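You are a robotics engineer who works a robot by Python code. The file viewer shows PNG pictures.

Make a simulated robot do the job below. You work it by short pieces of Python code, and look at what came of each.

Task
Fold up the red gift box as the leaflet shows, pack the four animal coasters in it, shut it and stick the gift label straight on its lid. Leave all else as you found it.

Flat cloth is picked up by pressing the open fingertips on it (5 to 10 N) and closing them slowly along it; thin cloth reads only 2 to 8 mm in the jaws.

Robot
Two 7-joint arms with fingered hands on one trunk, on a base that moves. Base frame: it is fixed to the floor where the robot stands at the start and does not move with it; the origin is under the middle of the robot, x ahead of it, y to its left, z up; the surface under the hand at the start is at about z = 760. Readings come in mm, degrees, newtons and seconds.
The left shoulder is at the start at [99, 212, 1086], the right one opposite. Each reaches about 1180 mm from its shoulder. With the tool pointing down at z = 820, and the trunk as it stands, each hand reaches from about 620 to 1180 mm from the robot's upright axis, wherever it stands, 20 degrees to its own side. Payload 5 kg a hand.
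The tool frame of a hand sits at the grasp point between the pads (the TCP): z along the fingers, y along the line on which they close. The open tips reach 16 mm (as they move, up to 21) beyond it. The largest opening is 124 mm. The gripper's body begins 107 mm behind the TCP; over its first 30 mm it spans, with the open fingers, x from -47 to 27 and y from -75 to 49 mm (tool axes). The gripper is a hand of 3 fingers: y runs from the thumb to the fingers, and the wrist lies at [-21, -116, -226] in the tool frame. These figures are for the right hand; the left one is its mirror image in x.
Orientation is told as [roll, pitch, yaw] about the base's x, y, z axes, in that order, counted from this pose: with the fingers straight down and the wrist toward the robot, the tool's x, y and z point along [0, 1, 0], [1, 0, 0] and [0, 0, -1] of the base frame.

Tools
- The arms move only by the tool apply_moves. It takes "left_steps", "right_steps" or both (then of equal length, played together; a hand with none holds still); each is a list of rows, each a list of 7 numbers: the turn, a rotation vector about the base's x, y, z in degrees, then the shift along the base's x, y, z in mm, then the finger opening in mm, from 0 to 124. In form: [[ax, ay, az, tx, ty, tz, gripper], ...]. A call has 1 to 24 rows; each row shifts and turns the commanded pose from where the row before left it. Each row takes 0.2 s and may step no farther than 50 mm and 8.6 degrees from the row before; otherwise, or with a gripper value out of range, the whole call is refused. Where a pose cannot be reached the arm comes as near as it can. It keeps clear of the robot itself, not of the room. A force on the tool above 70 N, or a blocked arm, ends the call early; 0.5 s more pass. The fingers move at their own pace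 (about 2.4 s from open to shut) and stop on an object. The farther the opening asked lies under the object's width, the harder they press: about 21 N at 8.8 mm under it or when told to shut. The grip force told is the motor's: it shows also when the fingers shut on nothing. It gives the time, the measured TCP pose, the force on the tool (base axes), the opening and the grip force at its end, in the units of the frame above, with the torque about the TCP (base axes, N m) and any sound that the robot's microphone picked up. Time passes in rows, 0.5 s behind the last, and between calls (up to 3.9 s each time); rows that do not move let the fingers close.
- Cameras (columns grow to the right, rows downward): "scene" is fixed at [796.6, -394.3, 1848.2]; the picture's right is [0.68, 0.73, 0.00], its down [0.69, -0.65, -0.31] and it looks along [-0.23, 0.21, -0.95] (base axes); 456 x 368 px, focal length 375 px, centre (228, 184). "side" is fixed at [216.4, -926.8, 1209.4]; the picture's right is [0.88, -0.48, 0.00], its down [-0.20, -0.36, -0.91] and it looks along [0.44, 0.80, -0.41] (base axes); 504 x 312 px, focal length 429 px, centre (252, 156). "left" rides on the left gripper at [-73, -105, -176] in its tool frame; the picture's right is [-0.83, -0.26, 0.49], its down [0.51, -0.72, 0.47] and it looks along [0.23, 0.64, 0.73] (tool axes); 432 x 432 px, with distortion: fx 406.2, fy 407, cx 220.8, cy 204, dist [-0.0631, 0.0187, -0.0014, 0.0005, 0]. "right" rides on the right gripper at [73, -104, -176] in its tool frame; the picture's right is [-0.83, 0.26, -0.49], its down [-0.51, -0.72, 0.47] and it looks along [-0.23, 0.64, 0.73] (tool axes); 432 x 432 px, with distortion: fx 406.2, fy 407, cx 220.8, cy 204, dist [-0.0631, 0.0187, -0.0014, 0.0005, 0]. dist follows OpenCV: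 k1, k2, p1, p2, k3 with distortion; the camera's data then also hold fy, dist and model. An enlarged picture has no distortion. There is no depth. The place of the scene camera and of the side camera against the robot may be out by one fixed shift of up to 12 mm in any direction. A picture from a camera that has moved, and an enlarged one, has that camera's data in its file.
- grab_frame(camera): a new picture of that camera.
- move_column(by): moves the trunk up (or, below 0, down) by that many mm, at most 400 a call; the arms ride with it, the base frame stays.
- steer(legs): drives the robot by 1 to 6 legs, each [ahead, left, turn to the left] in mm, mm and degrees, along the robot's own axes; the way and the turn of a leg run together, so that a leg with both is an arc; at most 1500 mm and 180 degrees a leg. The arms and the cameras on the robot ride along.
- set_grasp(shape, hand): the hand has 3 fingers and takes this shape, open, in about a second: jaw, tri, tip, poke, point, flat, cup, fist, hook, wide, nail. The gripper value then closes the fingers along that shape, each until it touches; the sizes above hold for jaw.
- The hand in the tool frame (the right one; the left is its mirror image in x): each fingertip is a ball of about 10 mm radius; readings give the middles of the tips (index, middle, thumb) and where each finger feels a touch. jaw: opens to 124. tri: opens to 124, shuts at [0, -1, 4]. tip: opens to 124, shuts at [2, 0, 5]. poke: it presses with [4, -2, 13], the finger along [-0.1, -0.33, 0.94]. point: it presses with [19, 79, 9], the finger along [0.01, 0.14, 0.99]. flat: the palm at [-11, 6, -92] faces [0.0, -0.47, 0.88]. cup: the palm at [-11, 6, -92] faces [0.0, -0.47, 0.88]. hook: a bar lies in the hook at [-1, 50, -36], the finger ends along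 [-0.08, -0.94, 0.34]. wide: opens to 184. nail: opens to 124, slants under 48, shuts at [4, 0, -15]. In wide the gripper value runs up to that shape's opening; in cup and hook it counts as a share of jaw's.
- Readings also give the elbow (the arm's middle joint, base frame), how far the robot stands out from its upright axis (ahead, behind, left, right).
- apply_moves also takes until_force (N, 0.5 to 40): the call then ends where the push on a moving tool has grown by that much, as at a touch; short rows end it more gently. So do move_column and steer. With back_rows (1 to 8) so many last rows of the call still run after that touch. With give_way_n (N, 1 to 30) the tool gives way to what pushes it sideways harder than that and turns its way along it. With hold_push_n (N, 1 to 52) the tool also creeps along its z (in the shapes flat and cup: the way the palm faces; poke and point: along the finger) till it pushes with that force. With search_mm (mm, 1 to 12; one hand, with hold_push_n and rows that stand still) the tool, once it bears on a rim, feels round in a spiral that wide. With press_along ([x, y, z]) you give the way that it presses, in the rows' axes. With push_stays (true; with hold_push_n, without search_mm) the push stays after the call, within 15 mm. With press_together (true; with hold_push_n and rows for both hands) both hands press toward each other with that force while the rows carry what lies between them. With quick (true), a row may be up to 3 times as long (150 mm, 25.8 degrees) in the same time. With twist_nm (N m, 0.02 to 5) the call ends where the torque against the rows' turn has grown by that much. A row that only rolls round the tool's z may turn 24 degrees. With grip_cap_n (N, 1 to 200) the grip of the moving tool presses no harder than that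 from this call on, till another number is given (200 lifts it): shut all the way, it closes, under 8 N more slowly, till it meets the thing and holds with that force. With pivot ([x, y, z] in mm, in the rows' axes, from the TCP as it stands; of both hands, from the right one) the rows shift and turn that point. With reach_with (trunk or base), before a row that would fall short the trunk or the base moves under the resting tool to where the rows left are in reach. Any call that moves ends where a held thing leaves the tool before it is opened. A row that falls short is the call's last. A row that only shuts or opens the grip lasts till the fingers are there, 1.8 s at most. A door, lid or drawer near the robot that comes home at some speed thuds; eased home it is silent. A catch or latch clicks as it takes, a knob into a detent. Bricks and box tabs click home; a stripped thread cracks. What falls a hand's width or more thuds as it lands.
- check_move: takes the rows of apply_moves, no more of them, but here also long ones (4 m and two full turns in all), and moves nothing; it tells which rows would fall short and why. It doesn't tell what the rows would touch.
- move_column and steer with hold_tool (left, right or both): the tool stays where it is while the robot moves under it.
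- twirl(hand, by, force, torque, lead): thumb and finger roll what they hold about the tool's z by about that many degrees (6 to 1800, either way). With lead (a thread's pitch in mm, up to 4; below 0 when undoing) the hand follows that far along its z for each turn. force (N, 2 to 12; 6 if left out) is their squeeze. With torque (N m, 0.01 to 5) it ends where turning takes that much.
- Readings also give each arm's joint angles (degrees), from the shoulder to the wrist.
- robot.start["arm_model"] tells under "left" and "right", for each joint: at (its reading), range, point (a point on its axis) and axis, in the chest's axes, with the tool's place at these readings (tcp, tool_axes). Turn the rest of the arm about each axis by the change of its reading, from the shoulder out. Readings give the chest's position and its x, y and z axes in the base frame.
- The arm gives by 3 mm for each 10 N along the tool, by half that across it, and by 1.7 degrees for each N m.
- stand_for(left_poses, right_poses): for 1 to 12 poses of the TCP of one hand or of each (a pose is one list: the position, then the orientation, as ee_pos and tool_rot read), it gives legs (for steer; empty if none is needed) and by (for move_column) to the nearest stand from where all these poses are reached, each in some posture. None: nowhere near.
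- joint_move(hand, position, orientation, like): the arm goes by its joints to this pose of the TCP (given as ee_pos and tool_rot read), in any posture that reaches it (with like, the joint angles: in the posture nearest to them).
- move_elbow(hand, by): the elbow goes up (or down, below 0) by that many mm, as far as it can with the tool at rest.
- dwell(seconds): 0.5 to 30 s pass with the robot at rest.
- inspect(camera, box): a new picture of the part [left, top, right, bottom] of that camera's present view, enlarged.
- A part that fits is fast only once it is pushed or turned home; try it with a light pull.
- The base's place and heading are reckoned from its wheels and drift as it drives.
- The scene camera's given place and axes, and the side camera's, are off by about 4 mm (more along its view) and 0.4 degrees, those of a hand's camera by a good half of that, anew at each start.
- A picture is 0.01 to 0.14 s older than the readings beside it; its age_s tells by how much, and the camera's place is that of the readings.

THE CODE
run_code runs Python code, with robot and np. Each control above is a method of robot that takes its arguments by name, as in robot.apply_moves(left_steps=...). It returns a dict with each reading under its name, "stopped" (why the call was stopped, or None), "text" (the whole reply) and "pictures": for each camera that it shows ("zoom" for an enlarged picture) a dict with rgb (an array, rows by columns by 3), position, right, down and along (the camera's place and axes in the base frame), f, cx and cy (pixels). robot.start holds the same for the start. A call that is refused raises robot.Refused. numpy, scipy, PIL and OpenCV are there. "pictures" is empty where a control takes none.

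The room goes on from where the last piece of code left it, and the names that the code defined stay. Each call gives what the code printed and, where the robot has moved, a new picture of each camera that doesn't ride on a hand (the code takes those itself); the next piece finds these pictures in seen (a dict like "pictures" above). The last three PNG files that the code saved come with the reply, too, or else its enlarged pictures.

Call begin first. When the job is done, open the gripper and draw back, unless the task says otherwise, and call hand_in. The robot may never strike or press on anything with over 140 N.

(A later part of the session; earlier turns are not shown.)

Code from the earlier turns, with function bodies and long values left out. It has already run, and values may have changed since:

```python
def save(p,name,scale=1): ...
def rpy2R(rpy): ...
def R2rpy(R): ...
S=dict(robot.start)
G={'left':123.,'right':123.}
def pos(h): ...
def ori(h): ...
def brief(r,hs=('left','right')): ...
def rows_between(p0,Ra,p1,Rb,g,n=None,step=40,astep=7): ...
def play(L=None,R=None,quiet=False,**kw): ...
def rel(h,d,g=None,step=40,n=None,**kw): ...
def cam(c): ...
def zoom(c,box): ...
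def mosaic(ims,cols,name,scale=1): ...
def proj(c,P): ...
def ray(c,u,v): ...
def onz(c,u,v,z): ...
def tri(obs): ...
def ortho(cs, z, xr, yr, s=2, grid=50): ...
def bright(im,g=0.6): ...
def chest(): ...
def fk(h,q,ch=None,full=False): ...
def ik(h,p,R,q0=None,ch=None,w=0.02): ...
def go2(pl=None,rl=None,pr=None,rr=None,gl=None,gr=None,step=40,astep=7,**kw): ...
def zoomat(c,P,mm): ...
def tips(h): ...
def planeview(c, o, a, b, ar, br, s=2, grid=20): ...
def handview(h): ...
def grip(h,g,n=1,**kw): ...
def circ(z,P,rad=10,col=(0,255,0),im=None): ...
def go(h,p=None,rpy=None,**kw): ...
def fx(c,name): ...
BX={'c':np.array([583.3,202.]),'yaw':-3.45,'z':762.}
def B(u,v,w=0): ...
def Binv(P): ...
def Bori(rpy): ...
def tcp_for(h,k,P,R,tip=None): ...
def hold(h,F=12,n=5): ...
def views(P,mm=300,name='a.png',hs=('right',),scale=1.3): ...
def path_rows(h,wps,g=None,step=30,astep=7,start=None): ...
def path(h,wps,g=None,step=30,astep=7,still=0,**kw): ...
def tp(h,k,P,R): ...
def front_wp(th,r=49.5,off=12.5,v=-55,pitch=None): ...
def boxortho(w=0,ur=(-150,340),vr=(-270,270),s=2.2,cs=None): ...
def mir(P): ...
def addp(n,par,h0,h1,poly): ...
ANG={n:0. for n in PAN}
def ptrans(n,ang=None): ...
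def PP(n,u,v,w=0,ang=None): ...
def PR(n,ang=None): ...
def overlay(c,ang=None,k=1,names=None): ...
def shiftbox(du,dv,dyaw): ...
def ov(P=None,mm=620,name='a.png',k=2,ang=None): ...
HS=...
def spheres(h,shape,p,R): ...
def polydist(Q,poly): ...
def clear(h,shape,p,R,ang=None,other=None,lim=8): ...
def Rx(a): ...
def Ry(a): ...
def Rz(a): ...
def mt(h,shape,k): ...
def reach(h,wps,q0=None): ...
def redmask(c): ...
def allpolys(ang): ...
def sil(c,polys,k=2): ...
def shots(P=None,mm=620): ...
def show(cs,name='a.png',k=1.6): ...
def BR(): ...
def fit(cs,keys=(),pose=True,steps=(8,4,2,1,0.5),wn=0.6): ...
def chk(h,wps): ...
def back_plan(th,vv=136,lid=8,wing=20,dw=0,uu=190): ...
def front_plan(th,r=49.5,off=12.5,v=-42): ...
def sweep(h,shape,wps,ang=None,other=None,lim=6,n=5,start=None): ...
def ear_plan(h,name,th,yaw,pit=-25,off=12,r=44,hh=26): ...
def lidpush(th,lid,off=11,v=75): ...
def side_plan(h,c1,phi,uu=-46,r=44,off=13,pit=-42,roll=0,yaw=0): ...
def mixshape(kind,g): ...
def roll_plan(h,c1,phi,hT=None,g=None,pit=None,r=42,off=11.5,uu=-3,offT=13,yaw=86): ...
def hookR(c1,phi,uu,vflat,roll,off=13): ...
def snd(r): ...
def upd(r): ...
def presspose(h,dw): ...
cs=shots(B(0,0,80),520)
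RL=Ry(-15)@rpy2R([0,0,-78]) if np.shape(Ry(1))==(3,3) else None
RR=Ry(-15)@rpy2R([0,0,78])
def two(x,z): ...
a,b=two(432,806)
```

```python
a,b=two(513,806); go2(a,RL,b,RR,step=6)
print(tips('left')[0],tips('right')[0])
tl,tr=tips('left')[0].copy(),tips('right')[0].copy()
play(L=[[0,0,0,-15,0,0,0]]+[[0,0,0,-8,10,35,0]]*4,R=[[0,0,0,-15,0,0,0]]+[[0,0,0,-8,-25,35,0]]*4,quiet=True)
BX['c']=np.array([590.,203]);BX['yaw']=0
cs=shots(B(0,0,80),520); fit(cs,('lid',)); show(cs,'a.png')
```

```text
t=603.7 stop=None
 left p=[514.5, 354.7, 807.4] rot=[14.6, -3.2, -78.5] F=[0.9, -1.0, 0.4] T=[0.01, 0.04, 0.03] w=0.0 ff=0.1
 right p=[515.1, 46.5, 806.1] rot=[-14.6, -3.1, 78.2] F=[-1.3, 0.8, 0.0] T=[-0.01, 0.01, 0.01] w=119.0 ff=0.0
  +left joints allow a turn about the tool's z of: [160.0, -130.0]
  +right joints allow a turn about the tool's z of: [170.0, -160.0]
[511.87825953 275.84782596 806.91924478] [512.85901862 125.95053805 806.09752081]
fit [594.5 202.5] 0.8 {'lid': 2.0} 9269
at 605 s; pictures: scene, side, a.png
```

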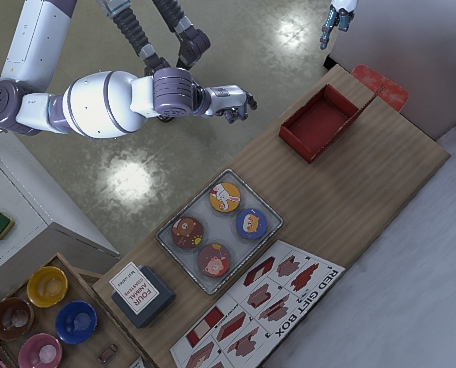

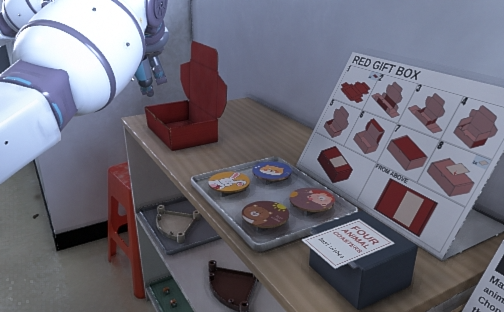

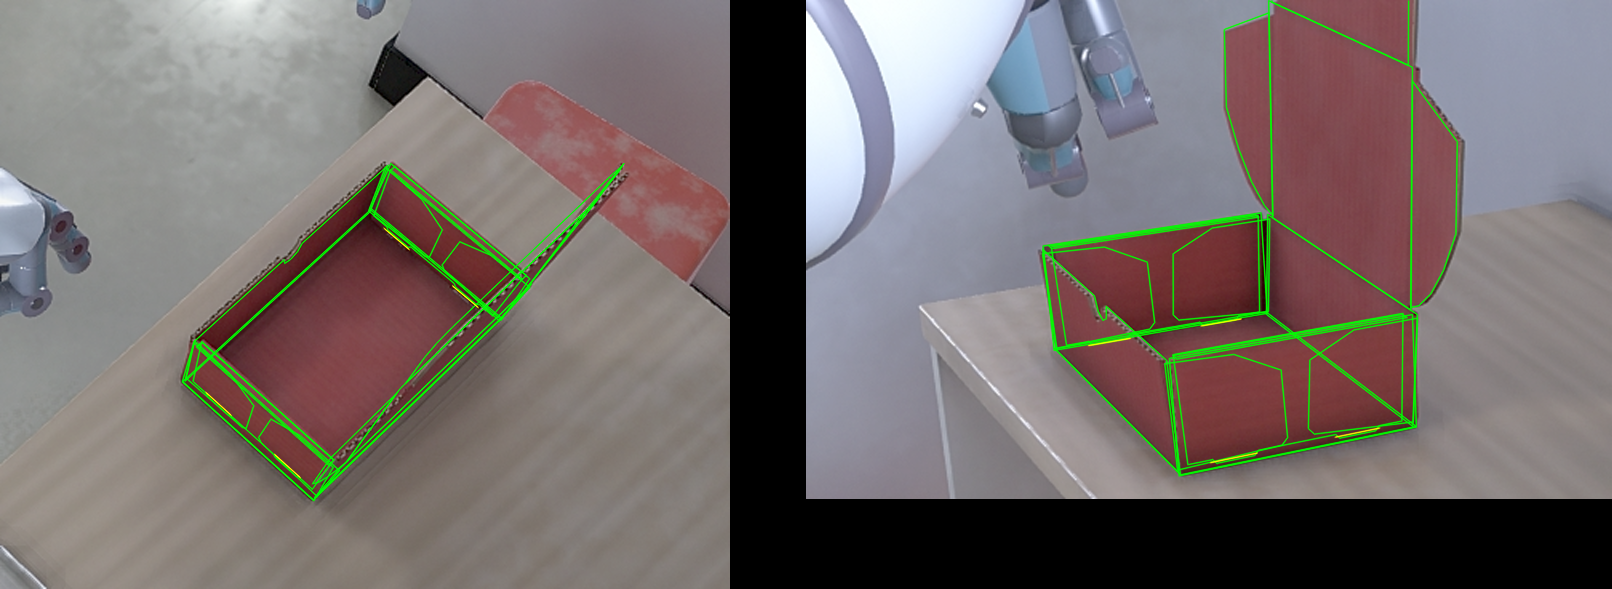

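```python
ANG['lid']=0.5
c1=zoomat('scene',[620,-248,785],380); c2=zoomat('side',[620,-248,785],330)
mosaic([c1,c2],2,'a.png',1.7)
c3=zoomat('side',[563,-324,780],150); c4=zoomat('side',[565,-172,780],150)
mosaic([bright(c3),bright(c4)],2,'b.png',1.5)
```

```text
at 605 s; pictures: a.png, b.png
```

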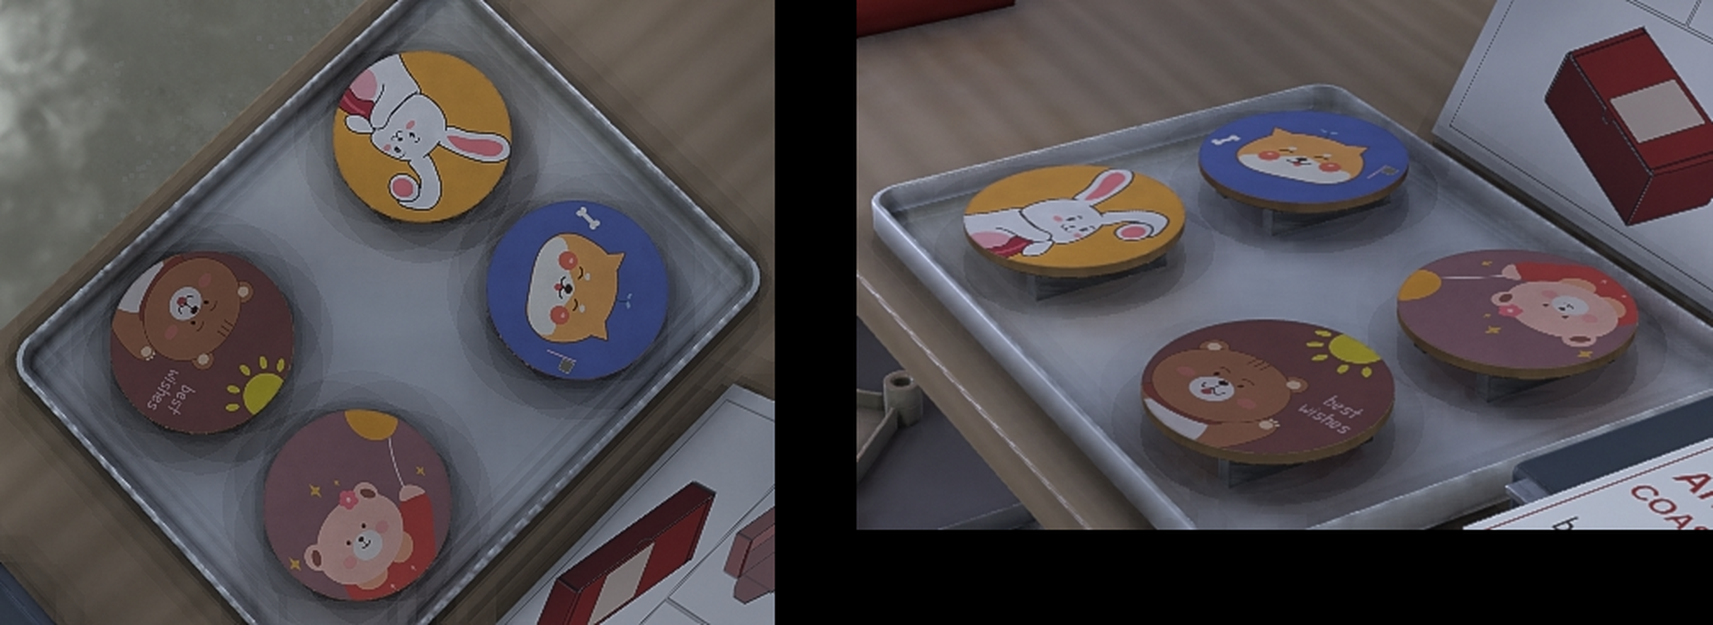

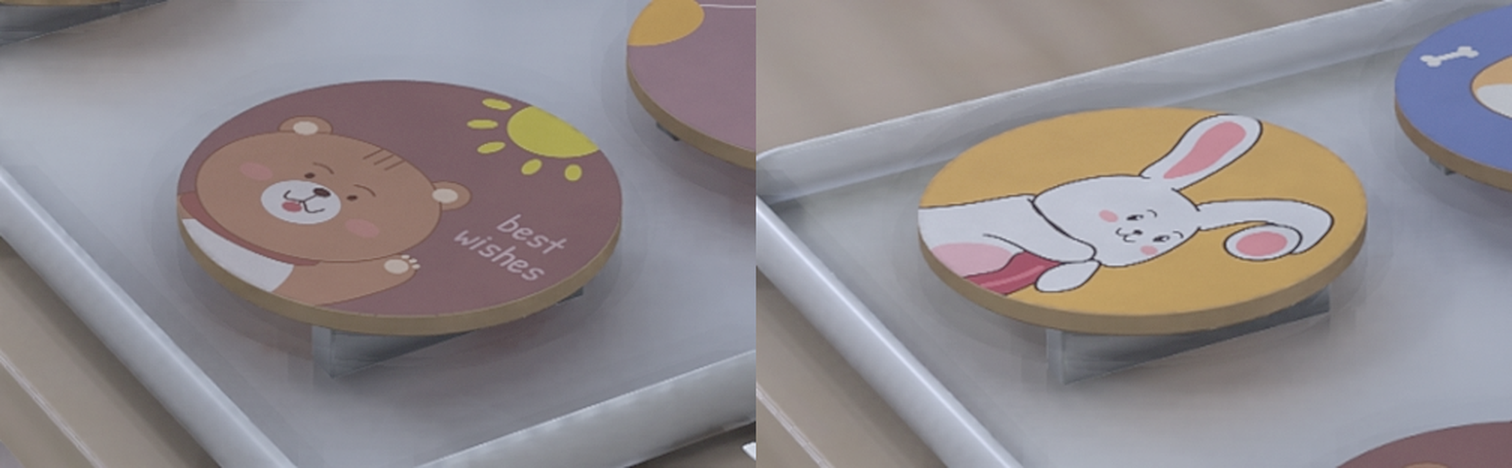

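```python
k=1.7
F={'bear':((194,299),(1220,381)),'dog':((567,289),(1301,159)),'pink':((361,540),(1567,301)),'rab':((402,138),(1078,223))}
for n,(a,b) in F.items():
    print(n,tri([(c1,a[0]/k,a[1]/k),(c2,b[0]/k-504,b[1]/k)]))
Cn={'rab':(422,137),'dog':(577,290),'bear':(202,342),'pink':(357,504)}
for n,a in Cn.items(): print(n,onz(c1,a[0]/k,a[1]/k,783).round(1))
r=upd(robot.set_grasp(shape='jaw',hand='right'));G['right']=120
R=rpy2R([0,0,60])
print(reach('right',[([560,-170,930],R),([560,-170,780],R),([563,-324,780],R),([680,-324,780],R),([675,-172,780],R),([595,203,930],R),([595,203,775],R)])[0])
go('right',[570,-215,930],[0,0,60])
h1=cam('right'); save(bright(h1),'a.png',2)
```

```text
bear (array([ 552.28740023, -314.05360995,  789.06024482]), [1.6551436494114569, 1.655143649411533])
dog (array([ 671.54013444, -175.52158024,  787.08442087]), [0.6351193894128093, 0.6351193894129112])
pink (array([ 691.94909342, -331.32154727,  790.7729462 ]), [0.6484998272515038, 0.6484998272515355])
rab (array([ 561.46093195, -183.64446768,  788.81694162]), [1.212219550930317, 1.2122195509304605])
rab [ 565.6 -174.1  783. ]
dog [ 675.3 -171.9  783. ]
bear [ 568.3 -323.9  783. ]
pink [ 677.9 -321.4  783. ]
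['e0 m40 el[118, -431, 1049]', 'e0 m48 el[102, -422, 976]', 'e0 m41 el[81, -438, 987]', 'e0 m35 el[209, -336, 1004]', 'e0 m43 el[197, -339, 978]', 'e0 m46 el[281, -237, 1044]', 'e0 m51 el[257, -232, 952]']
t=608.1 stop=None
 right p=[569.7, -215.4, 928.5] rot=[0.4, -0.6, 60.1] F=[0.2, -0.2, 0.4] T=[0.01, 0.05, 0.03] w=119.1 ff=0.0
  +right joints allow a turn about the tool's z of: [210.0, -130.0]
at 608 s; pictures: scene, side, a.png
```

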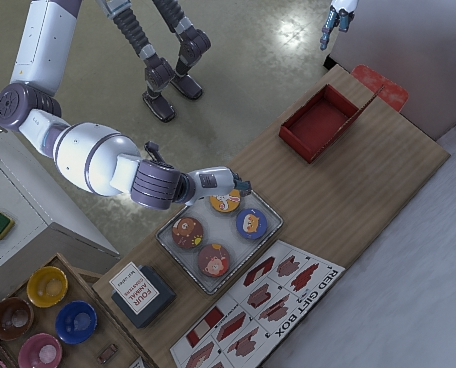

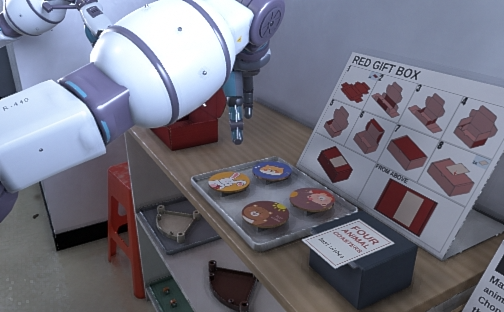

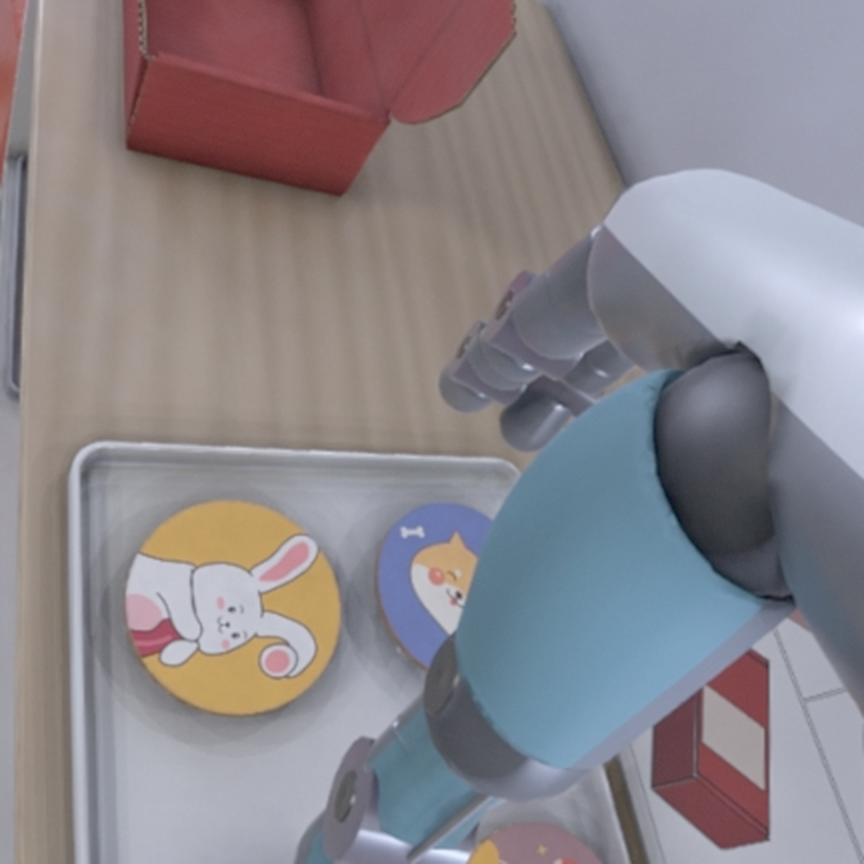

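```python
go('right',[600,-330,900],[0,0,60],quiet=True); h2=cam('right')
go('right',[660,-230,900],[0,0,60],quiet=True); h3=cam('right')
mosaic([bright(h2),bright(h3)],2,'a.png',2)
```

```text
at 610 s; pictures: scene, side, a.png
```

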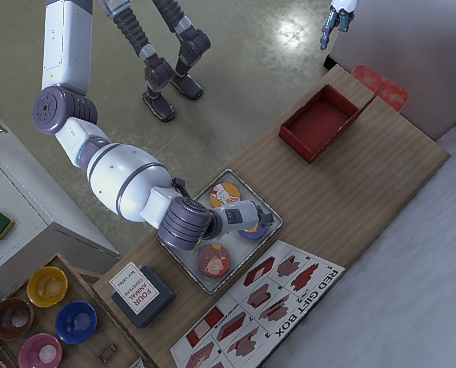

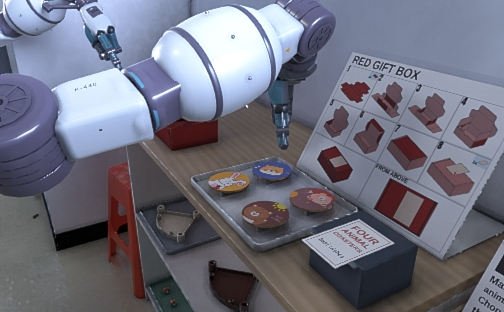

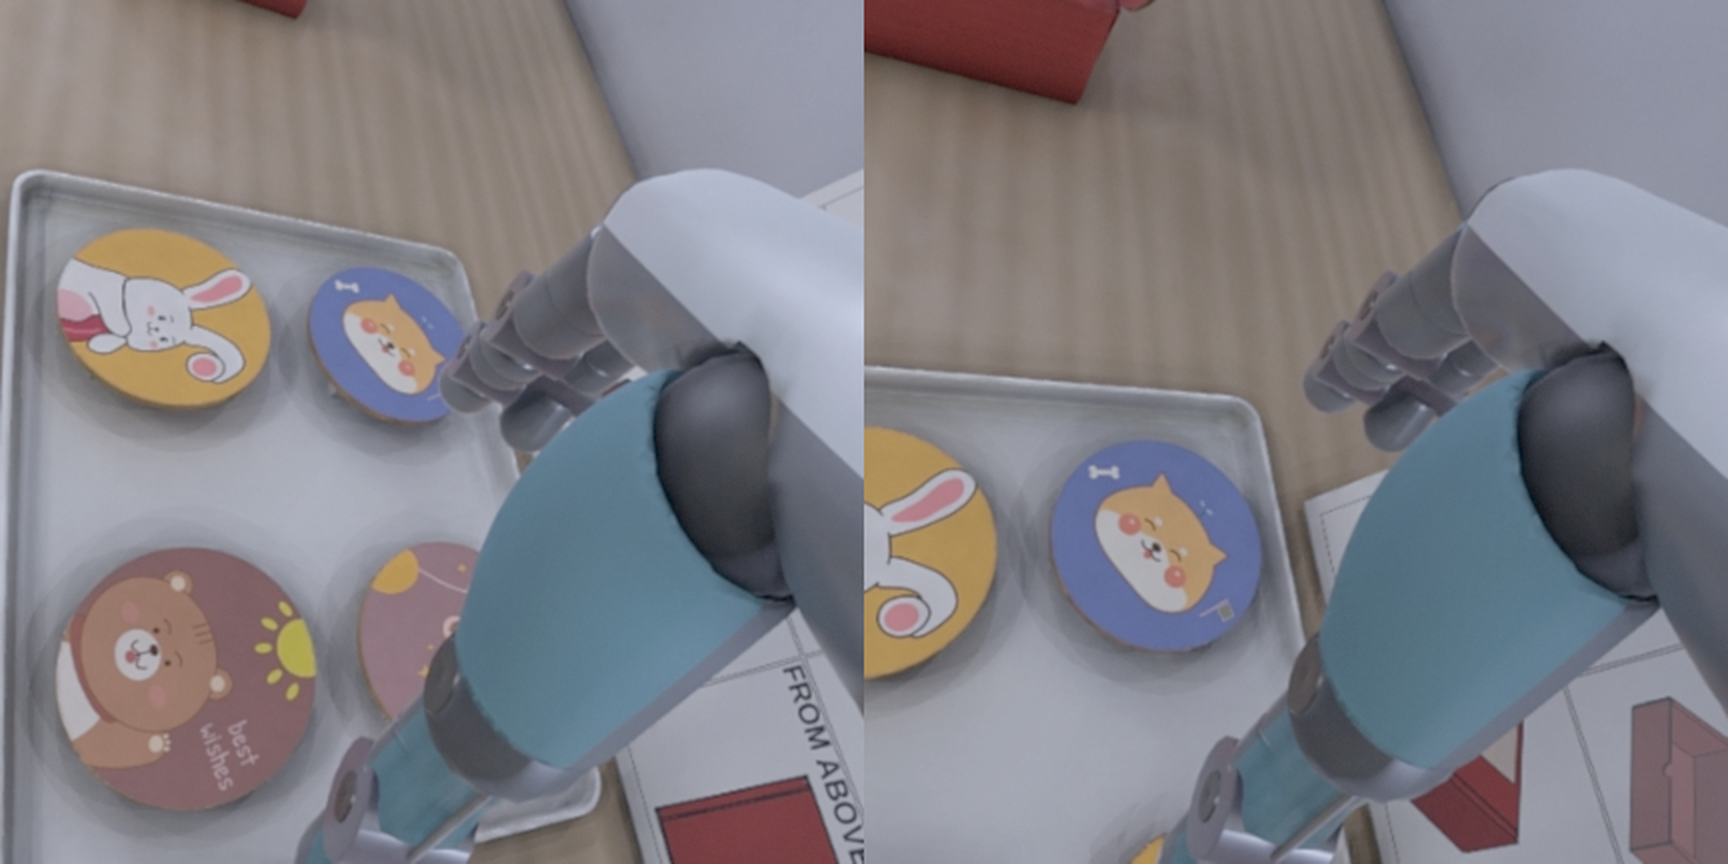

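```python
print('rab nose',tri([(h1,223/2,623/2),(h2,155/2,329/2)]))
print('rab ear',tri([(h1,276/2,661/2),(h2,203/2,367/2),(h3,(901-864)/2,616/2)]))
print('dog nose',tri([(h2,391/2,345/2),(h3,(1156-864)/2,547/2)]))
print('bone',tri([(h1,412/2,531/2),(h2,346/2,287/2),(h3,(1103-864)/2,472/2)]))
print('bear nose h2+side',tri([(h2,153/2,651/2),(c2,1220/k-504,381/k)]))
print('dog nose h3+side',tri([(h3,(1156-864)/2,547/2),(c2,1301/k-504,159/k)]))
print('rab nose h1+side',tri([(h1,223/2,623/2),(c2,1078/k-504,223/k)]))
zc=786
mosaic([ortho(c,zc,(490,750),(-400,-90),2,20) for c in (h2,h3,c1,c2)],2,'a.png',1.3)
```

```text
rab nose (array([ 555.57623572, -183.76409998,  781.02655088]), [1.1321101915380358, 1.132110191537971])
rab ear (array([ 574.08280312, -201.83936353,  784.86612443]), [0.4174527369380166, 0.9126596777405114, 0.5032348888107052])
dog nose (array([ 665.84214691, -179.76901479,  788.24023511]), [0.7756389986776924, 0.7756389986779351])
bone (array([ 648.60595732, -145.83053495,  784.39234002]), [0.6218820663852541, 0.8231122575524248, 0.9067934328487507])
bear nose h2+side (array([ 549.6788036 , -320.17156088,  792.49811697]), [0.8750751566174237, 0.8750751566173174])
dog nose h3+side (array([ 665.77668781, -180.73251749,  790.44426585]), [1.603165695313108, 1.603165695313087])
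rab nose h1+side (array([ 555.90914122, -187.78172481,  790.41445261]), [4.5147450200515244, 4.5147450200515165])
at 610 s; pictures: a.png
```

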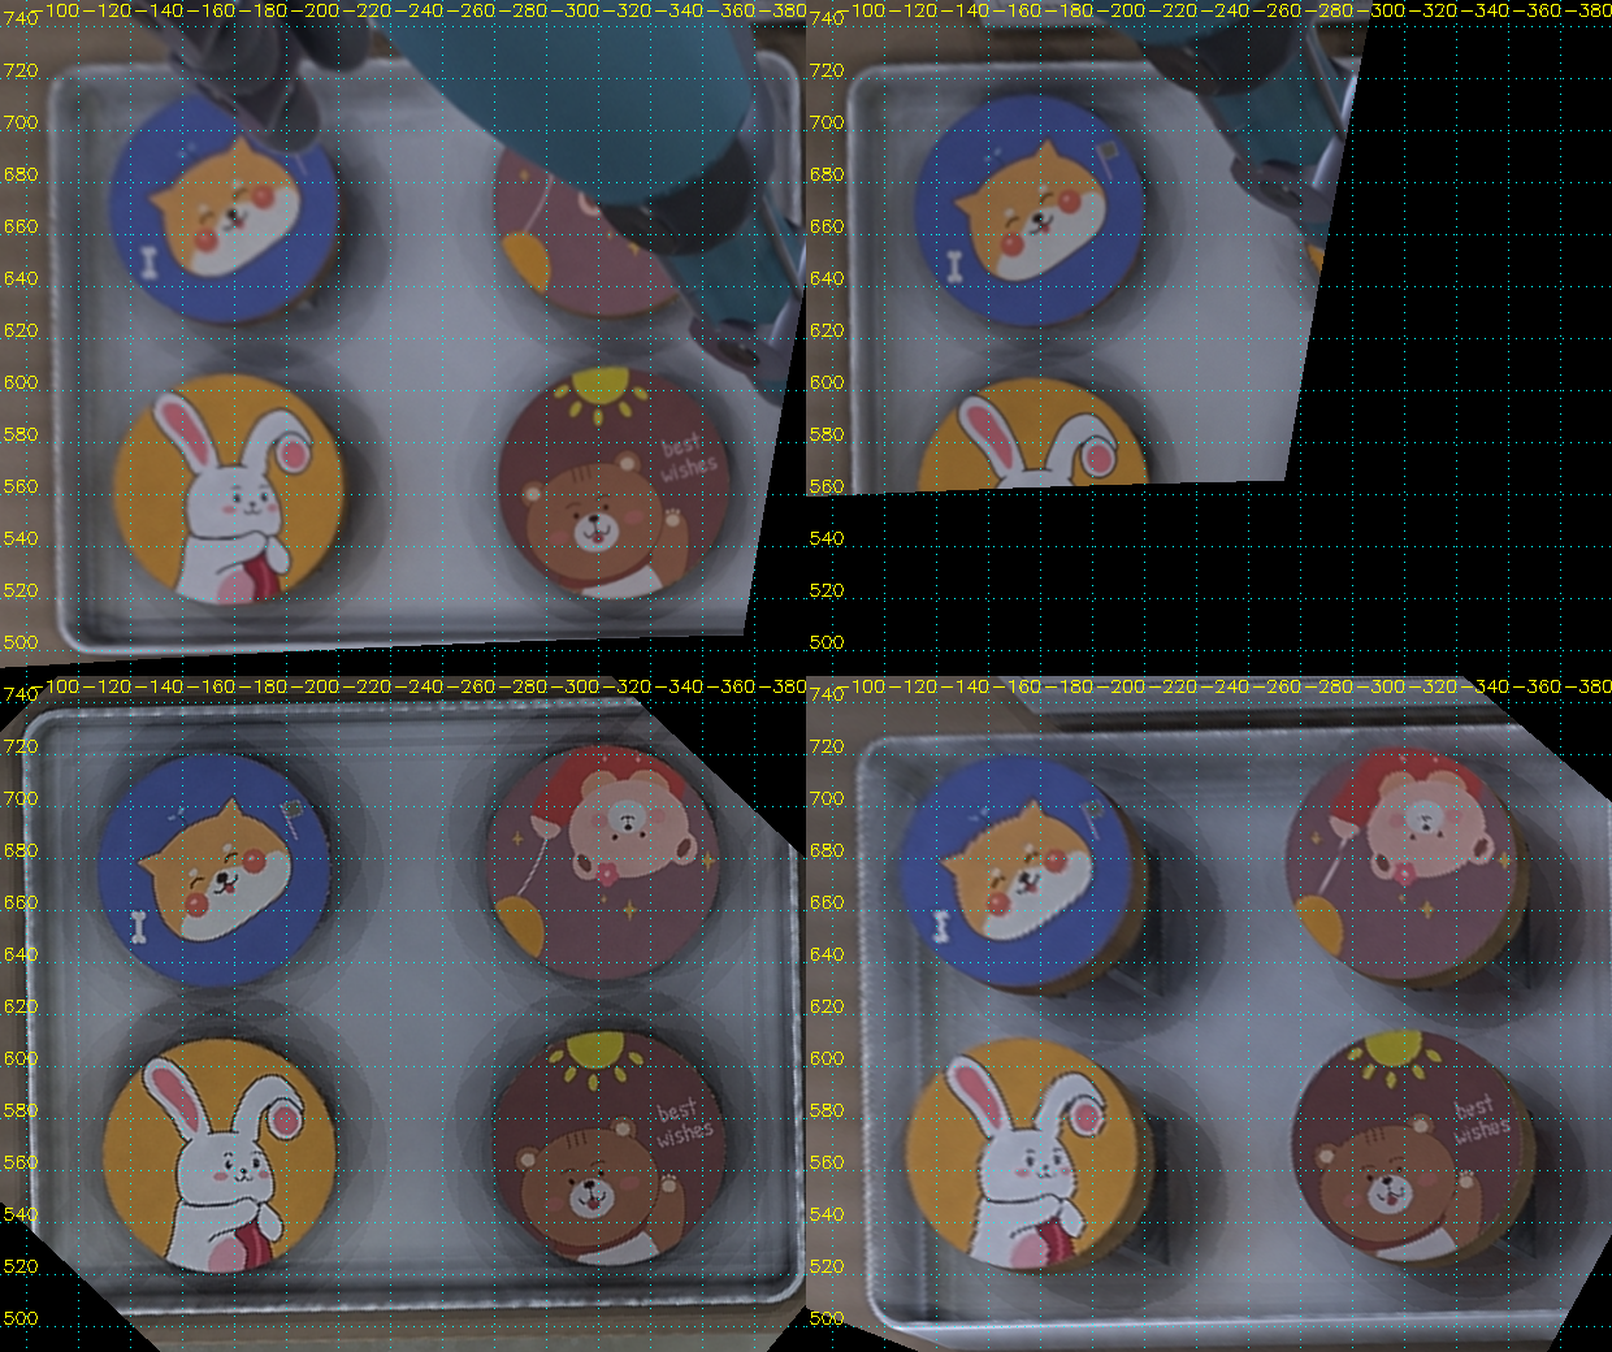

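```python
CO={'rab':(563.5,-177),'dog':(671,-175),'bear':(565.5,-325),'pink':(674,-323)}
go('right',[563.5,-177,860],[0,0,90],g=10,quiet=True); grip('right',10,6,quiet=True)
go('right',[563.5,-177,812],[0,0,90],quiet=True)
r=rel('right',[0,0,-20],n=20,until_force=2)
print(S['right_fingertips'],tips('right').round(1))
rel('right',[0,0,30],quiet=True)
```

```text
t=617.2 stop=stopped in row 12 (right hand): the force on the tool changed by as much as was asked; the commanded pose now lies on the row's line, as far along as the tool got
 right p=[562.7, -178.1, 801.1] rot=[-0.1, -0.1, 89.8] F=[-0.3, 0.2, -0.5] T=[-0.01, 0.02, -0.05] w=11.5 ff=0.0
  +right joints allow a turn about the tool's z of: [230.0, -110.0]
  +stopped in row 12 (right hand): the force on the tool changed by as much as was asked; the commanded pose now lies on the row's line, as far along as the tool got
[[8.2, 15.7, 5.2], [-16.3, 14.0, 5.1], [0.6, -16.2, 2.9]] [[ 554.6 -162.4  795.9]
 [ 579.1 -164.1  796.1]
 [ 562.  -194.3  798.2]]
at 618 s; pictures: scene, side
```

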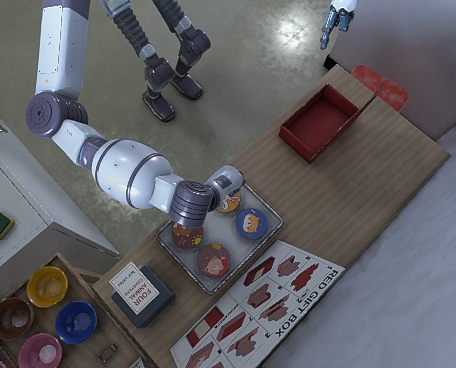

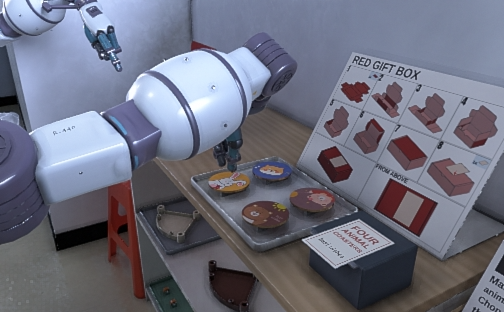

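```python
grip('right',106,9,quiet=True); print(S['right_fingertips'])
go('right',[562,-177,806],[0,0,90],quiet=True)
r=go('right',[562,-177,786.5],[0,0,90],step=4,until_force=3)
print(tips('right').round(1))
views([563,-177,790],220,'a.png')
```

```text
[[8.8, 61.5, 5.3], [-15.7, 62.3, 5.1], [-0.2, -64.6, 3.3]]
t=623.6 stop=None
 right p=[563.1, -176.7, 787.0] rot=[-0.1, -0.1, 90.5] F=[1.3, 0.0, 0.3] T=[0.0, -0.01, -0.01] w=105.0 ff=0.1
  +right joints allow a turn about the tool's z of: [220.0, -110.0]
[[ 553.8 -115.3  781.8]
 [ 578.3 -114.3  782. ]
 [ 563.9 -241.3  783.6]]
at 624 s; pictures: scene, side, a.png
```

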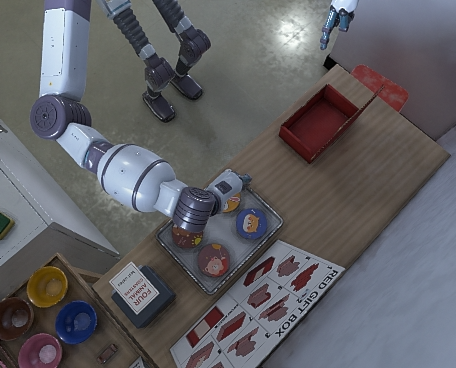

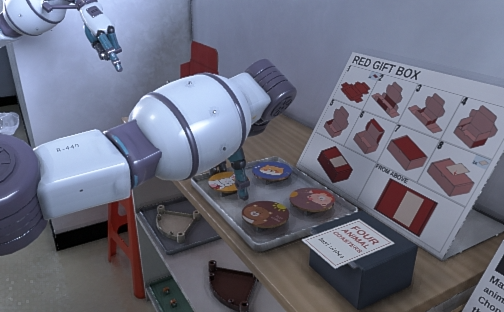

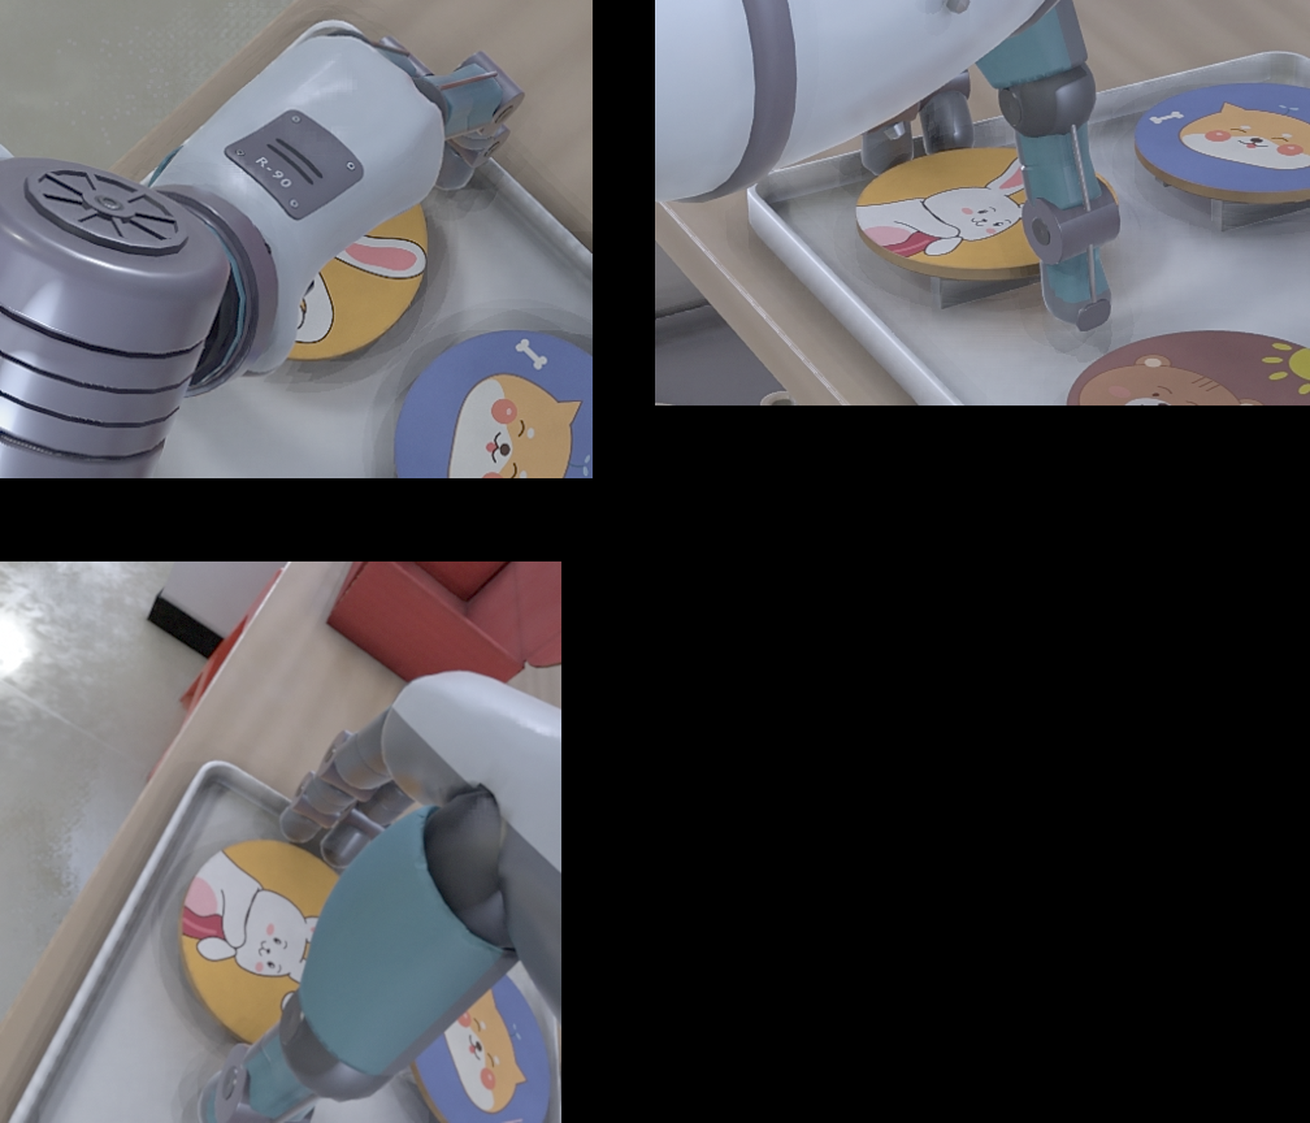

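```python
r=grip('right',70,5,grip_cap_n=10); print(S['right_fingertips'],S.get('right_touch'))
r=rel('right',[0,0,24],n=4)
views([563,-177,800],220,'a.png')
```

```text
t=625.3 stop=None
 right p=[562.8, -178.3, 788.1] rot=[-0.1, -0.1, 90.5] F=[0.4, 0.3, 0.2] T=[-0.06, 0.01, -0.02] w=85.5 ff=10.3
  +left_mean force: [0.1, 0.03, 0.11]
  +right_mean force: [0.13, -0.07, 0.28]
  +right_touch: [[7.5, 44.2, 5.0], [-12.7, 43.2, 5.2], [-2.4, -43.5, 4.7]]
  +right joints allow a turn about the tool's z of: [220.0, -110.0]
[[8.4, 52.2, 5.3], [-16.4, 50.6, 4.8], [0.4, -51.3, 4.2]] [[7.5, 44.2, 5.0], [-12.7, 43.2, 5.2], [-2.4, -43.5, 4.7]]
t=626.6 stop=None
 right p=[563.2, -178.1, 811.5] rot=[-0.1, -0.1, 90.5] F=[-0.6, 0.9, -0.5] T=[-0.01, 0.01, 0.0] w=85.5 ff=9.7
  +right_touch: [[6.6, 43.4, 5.3], [-12.8, 43.6, 4.9], [-0.5, -43.4, 4.2]]
  +right joints allow a turn about the tool's z of: [230.0, -110.0]
at 627 s; pictures: scene, side, a.png
```

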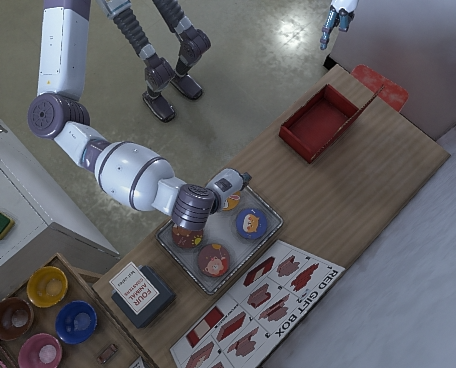

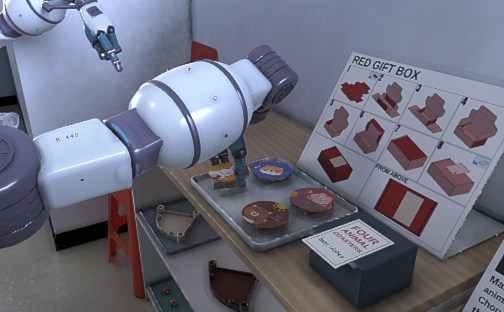

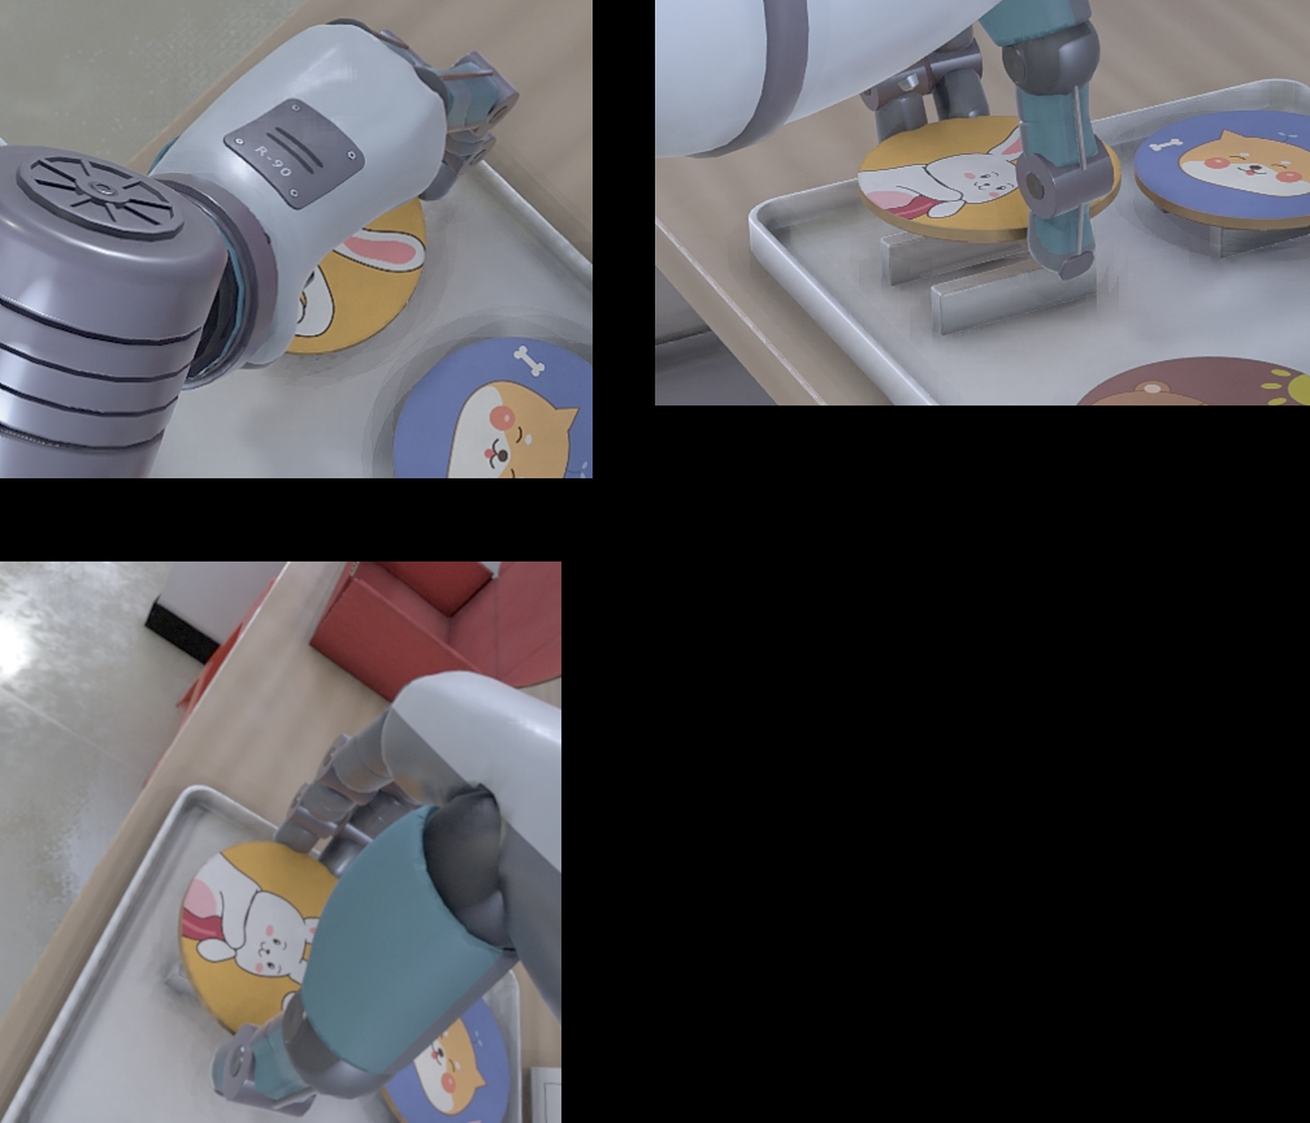

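```python
BX['c']=np.array([591.,201.5]);BX['yaw']=0.6
for yaw in (50,60,70,80):
    for u in (0,6):
        print(yaw,u,clear('right',mixshape('jaw',100),B(u,0,17),Bori([0,0,yaw]),lim=22),'|',clear('right',mixshape('jaw',100),B(u,0,110),Bori([0,0,yaw]),lim=22))
rel('left',[0,70,30],quiet=True)
path('right',[([563,-170,885],rpy2R([0,0,80])),([575,0,885],rpy2R([0,0,65])),(B(0,0,122),Bori([0,0,65]))],step=30)
views(B(0,0,80),330,'a.png')
```

```text
50 0 md1/back:-1 md2/back:0 md0/back:0 md0/lid:0 md1/lid:1 md2/base:3 ix2/base:4 th2/base:4 md2/table:5 ix2/table:6 th2/table:7 md1/base:14 th2/front:16 md1/table:17 th1/front:18 ix1/base:21 | md1/lid:6 md0/lid:6 md2/lid:6
50 6 md1/back:-7 md2/back:-6 md0/back:-6 md0/lid:-6 md1/lid:-5 md2/base:3 ix2/base:4 th2/base:4 md2/table:5 ix2/table:6 th2/table:7 md1/base:14 md1/table:17 palm/lid:17 ix2/back:19 ix1/back:21 ix1/base:21 | md1/lid:0 md0/lid:0 md2/lid:0 md0/tuck:16
60 0 md2/base:3 ix2/base:4 th2/base:4 md2/table:5 ix2/table:6 th2/table:7 md1/back:8 md2/back:8 md0/back:9 md0/lid:9 md1/lid:10 md1/base:14 md1/table:17 ix1/base:21 | md1/lid:15 md2/lid:15 md0/lid:16
60 6 md1/back:2 md2/back:2 md2/base:3 md0/back:3 md0/lid:3 ix2/base:4 md1/lid:4 th2/base:4 md2/table:5 ix2/table:6 th2/table:7 md1/base:14 md1/table:17 ix1/base:21 palm/lid:21 | md1/lid:9 md2/lid:9 md0/lid:10
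70 0 md2/base:3 ix2/base:4 th2/base:4 md2/table:5 ix2/table:6 th2/table:7 md1/base:14 md1/table:17 md1/back:18 md2/back:19 md0/back:20 md0/lid:20 md1/lid:21 ix1/base:21 | 
70 6 md2/base:3 ix2/base:4 th2/base:4 md2/table:5 ix2/table:6 th2/table:7 md1/back:12 md2/back:13 md0/back:14 md0/lid:14 md1/base:14 md1/lid:15 md1/table:17 ix1/base:21 | md1/lid:19 md2/lid:20 md0/lid:20
80 0 md2/base:3 ix2/base:4 th2/base:4 md2/table:5 ix2/table:6 th2/table:7 md1/base:14 md1/table:17 md0/inL:17 md0/topL:18 md1/inL:18 md1/topL:19 md0/beL:21 ix1/base:21 md1/beL:22 | 
80 6 md2/base:3 ix2/base:4 th2/base:4 md2/table:5 ix2/table:6 th2/table:7 md1/base:14 md1/table:17 md0/inL:17 md0/topL:18 md1/inL:18 md1/topL:19 md0/beL:20 ix1/base:21 md1/beL:21 | 
t=631.2 stop=None
 right p=[592.1, 199.8, 884.1] rot=[-0.1, 0.0, 65.4] F=[-0.8, -0.2, -0.4] T=[0.0, -0.01, -0.01] w=85.4 ff=10.3
  +right_touch: [[6.9, 44.0, 5.3], [-13.0, 43.8, 5.0], [-1.0, -42.5, 4.5]]
  +right joints allow a turn about the tool's z of: [190.0, -140.0]
at 631 s; pictures: scene, side, a.png
```

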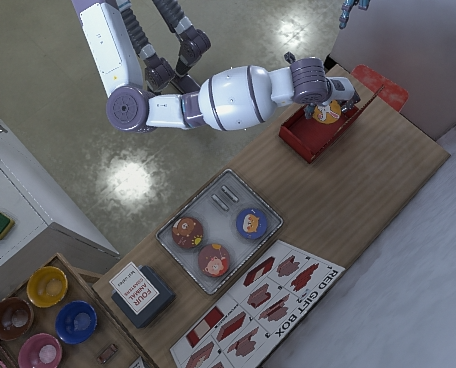

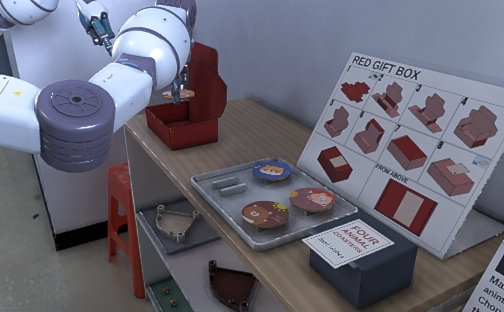

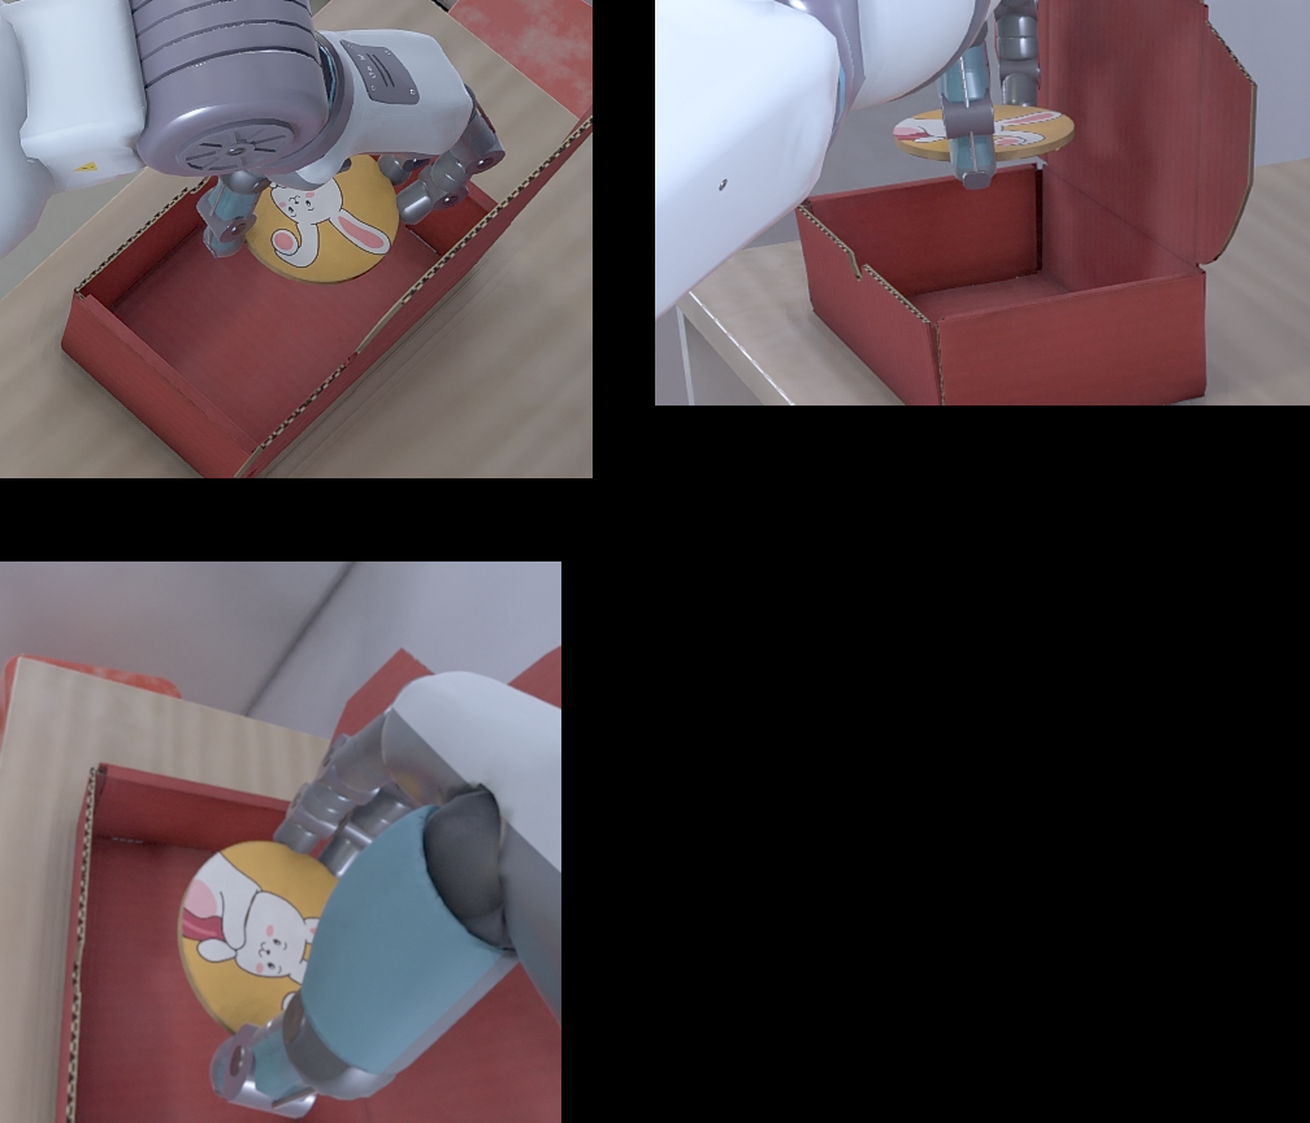

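```python
RP=Bori([0,0,75]);UC=4
path('right',[(B(UC,0,90),RP),(B(UC,0,32),RP)],step=20,quiet=True)
r=path('right',[(B(UC,0,15.5),RP)],step=3,until_force=2)
grip('right',98,4,quiet=True)
rel('right',[0,0,110],n=5)
views(B(0,0,30),300,'a.png')
```

```text
t=634.7 stop=stopped in row 6 (right hand): the force on the tool changed by as much as was asked; the commanded pose now lies on the row's line, as far along as the tool got
 right p=[594.5, 203.4, 779.3] rot=[-0.3, -0.1, 75.6] F=[0.1, 0.6, 0.1] T=[0.03, -0.01, 0.01] w=83.5 ff=9.8
  +right_touch: [[8.6, 43.4, 4.9], [-12.5, 44.2, 7.0], [0.3, -43.1, 4.4]]
  +right joints allow a turn about the tool's z of: [200.0, -130.0]
  +stopped in row 6 (right hand): the force on the tool changed by as much as was asked; the commanded pose now lies on the row's line, as far along as the tool got
t=638.1 stop=None
 right p=[595.0, 203.8, 889.5] rot=[0.2, -0.3, 75.6] F=[0.2, -0.6, 0.0] T=[-0.02, 0.02, -0.01] w=99.0 ff=0.1
  +right joints allow a turn about the tool's z of: [200.0, -130.0]
at 638 s; pictures: scene, side, a.png
```

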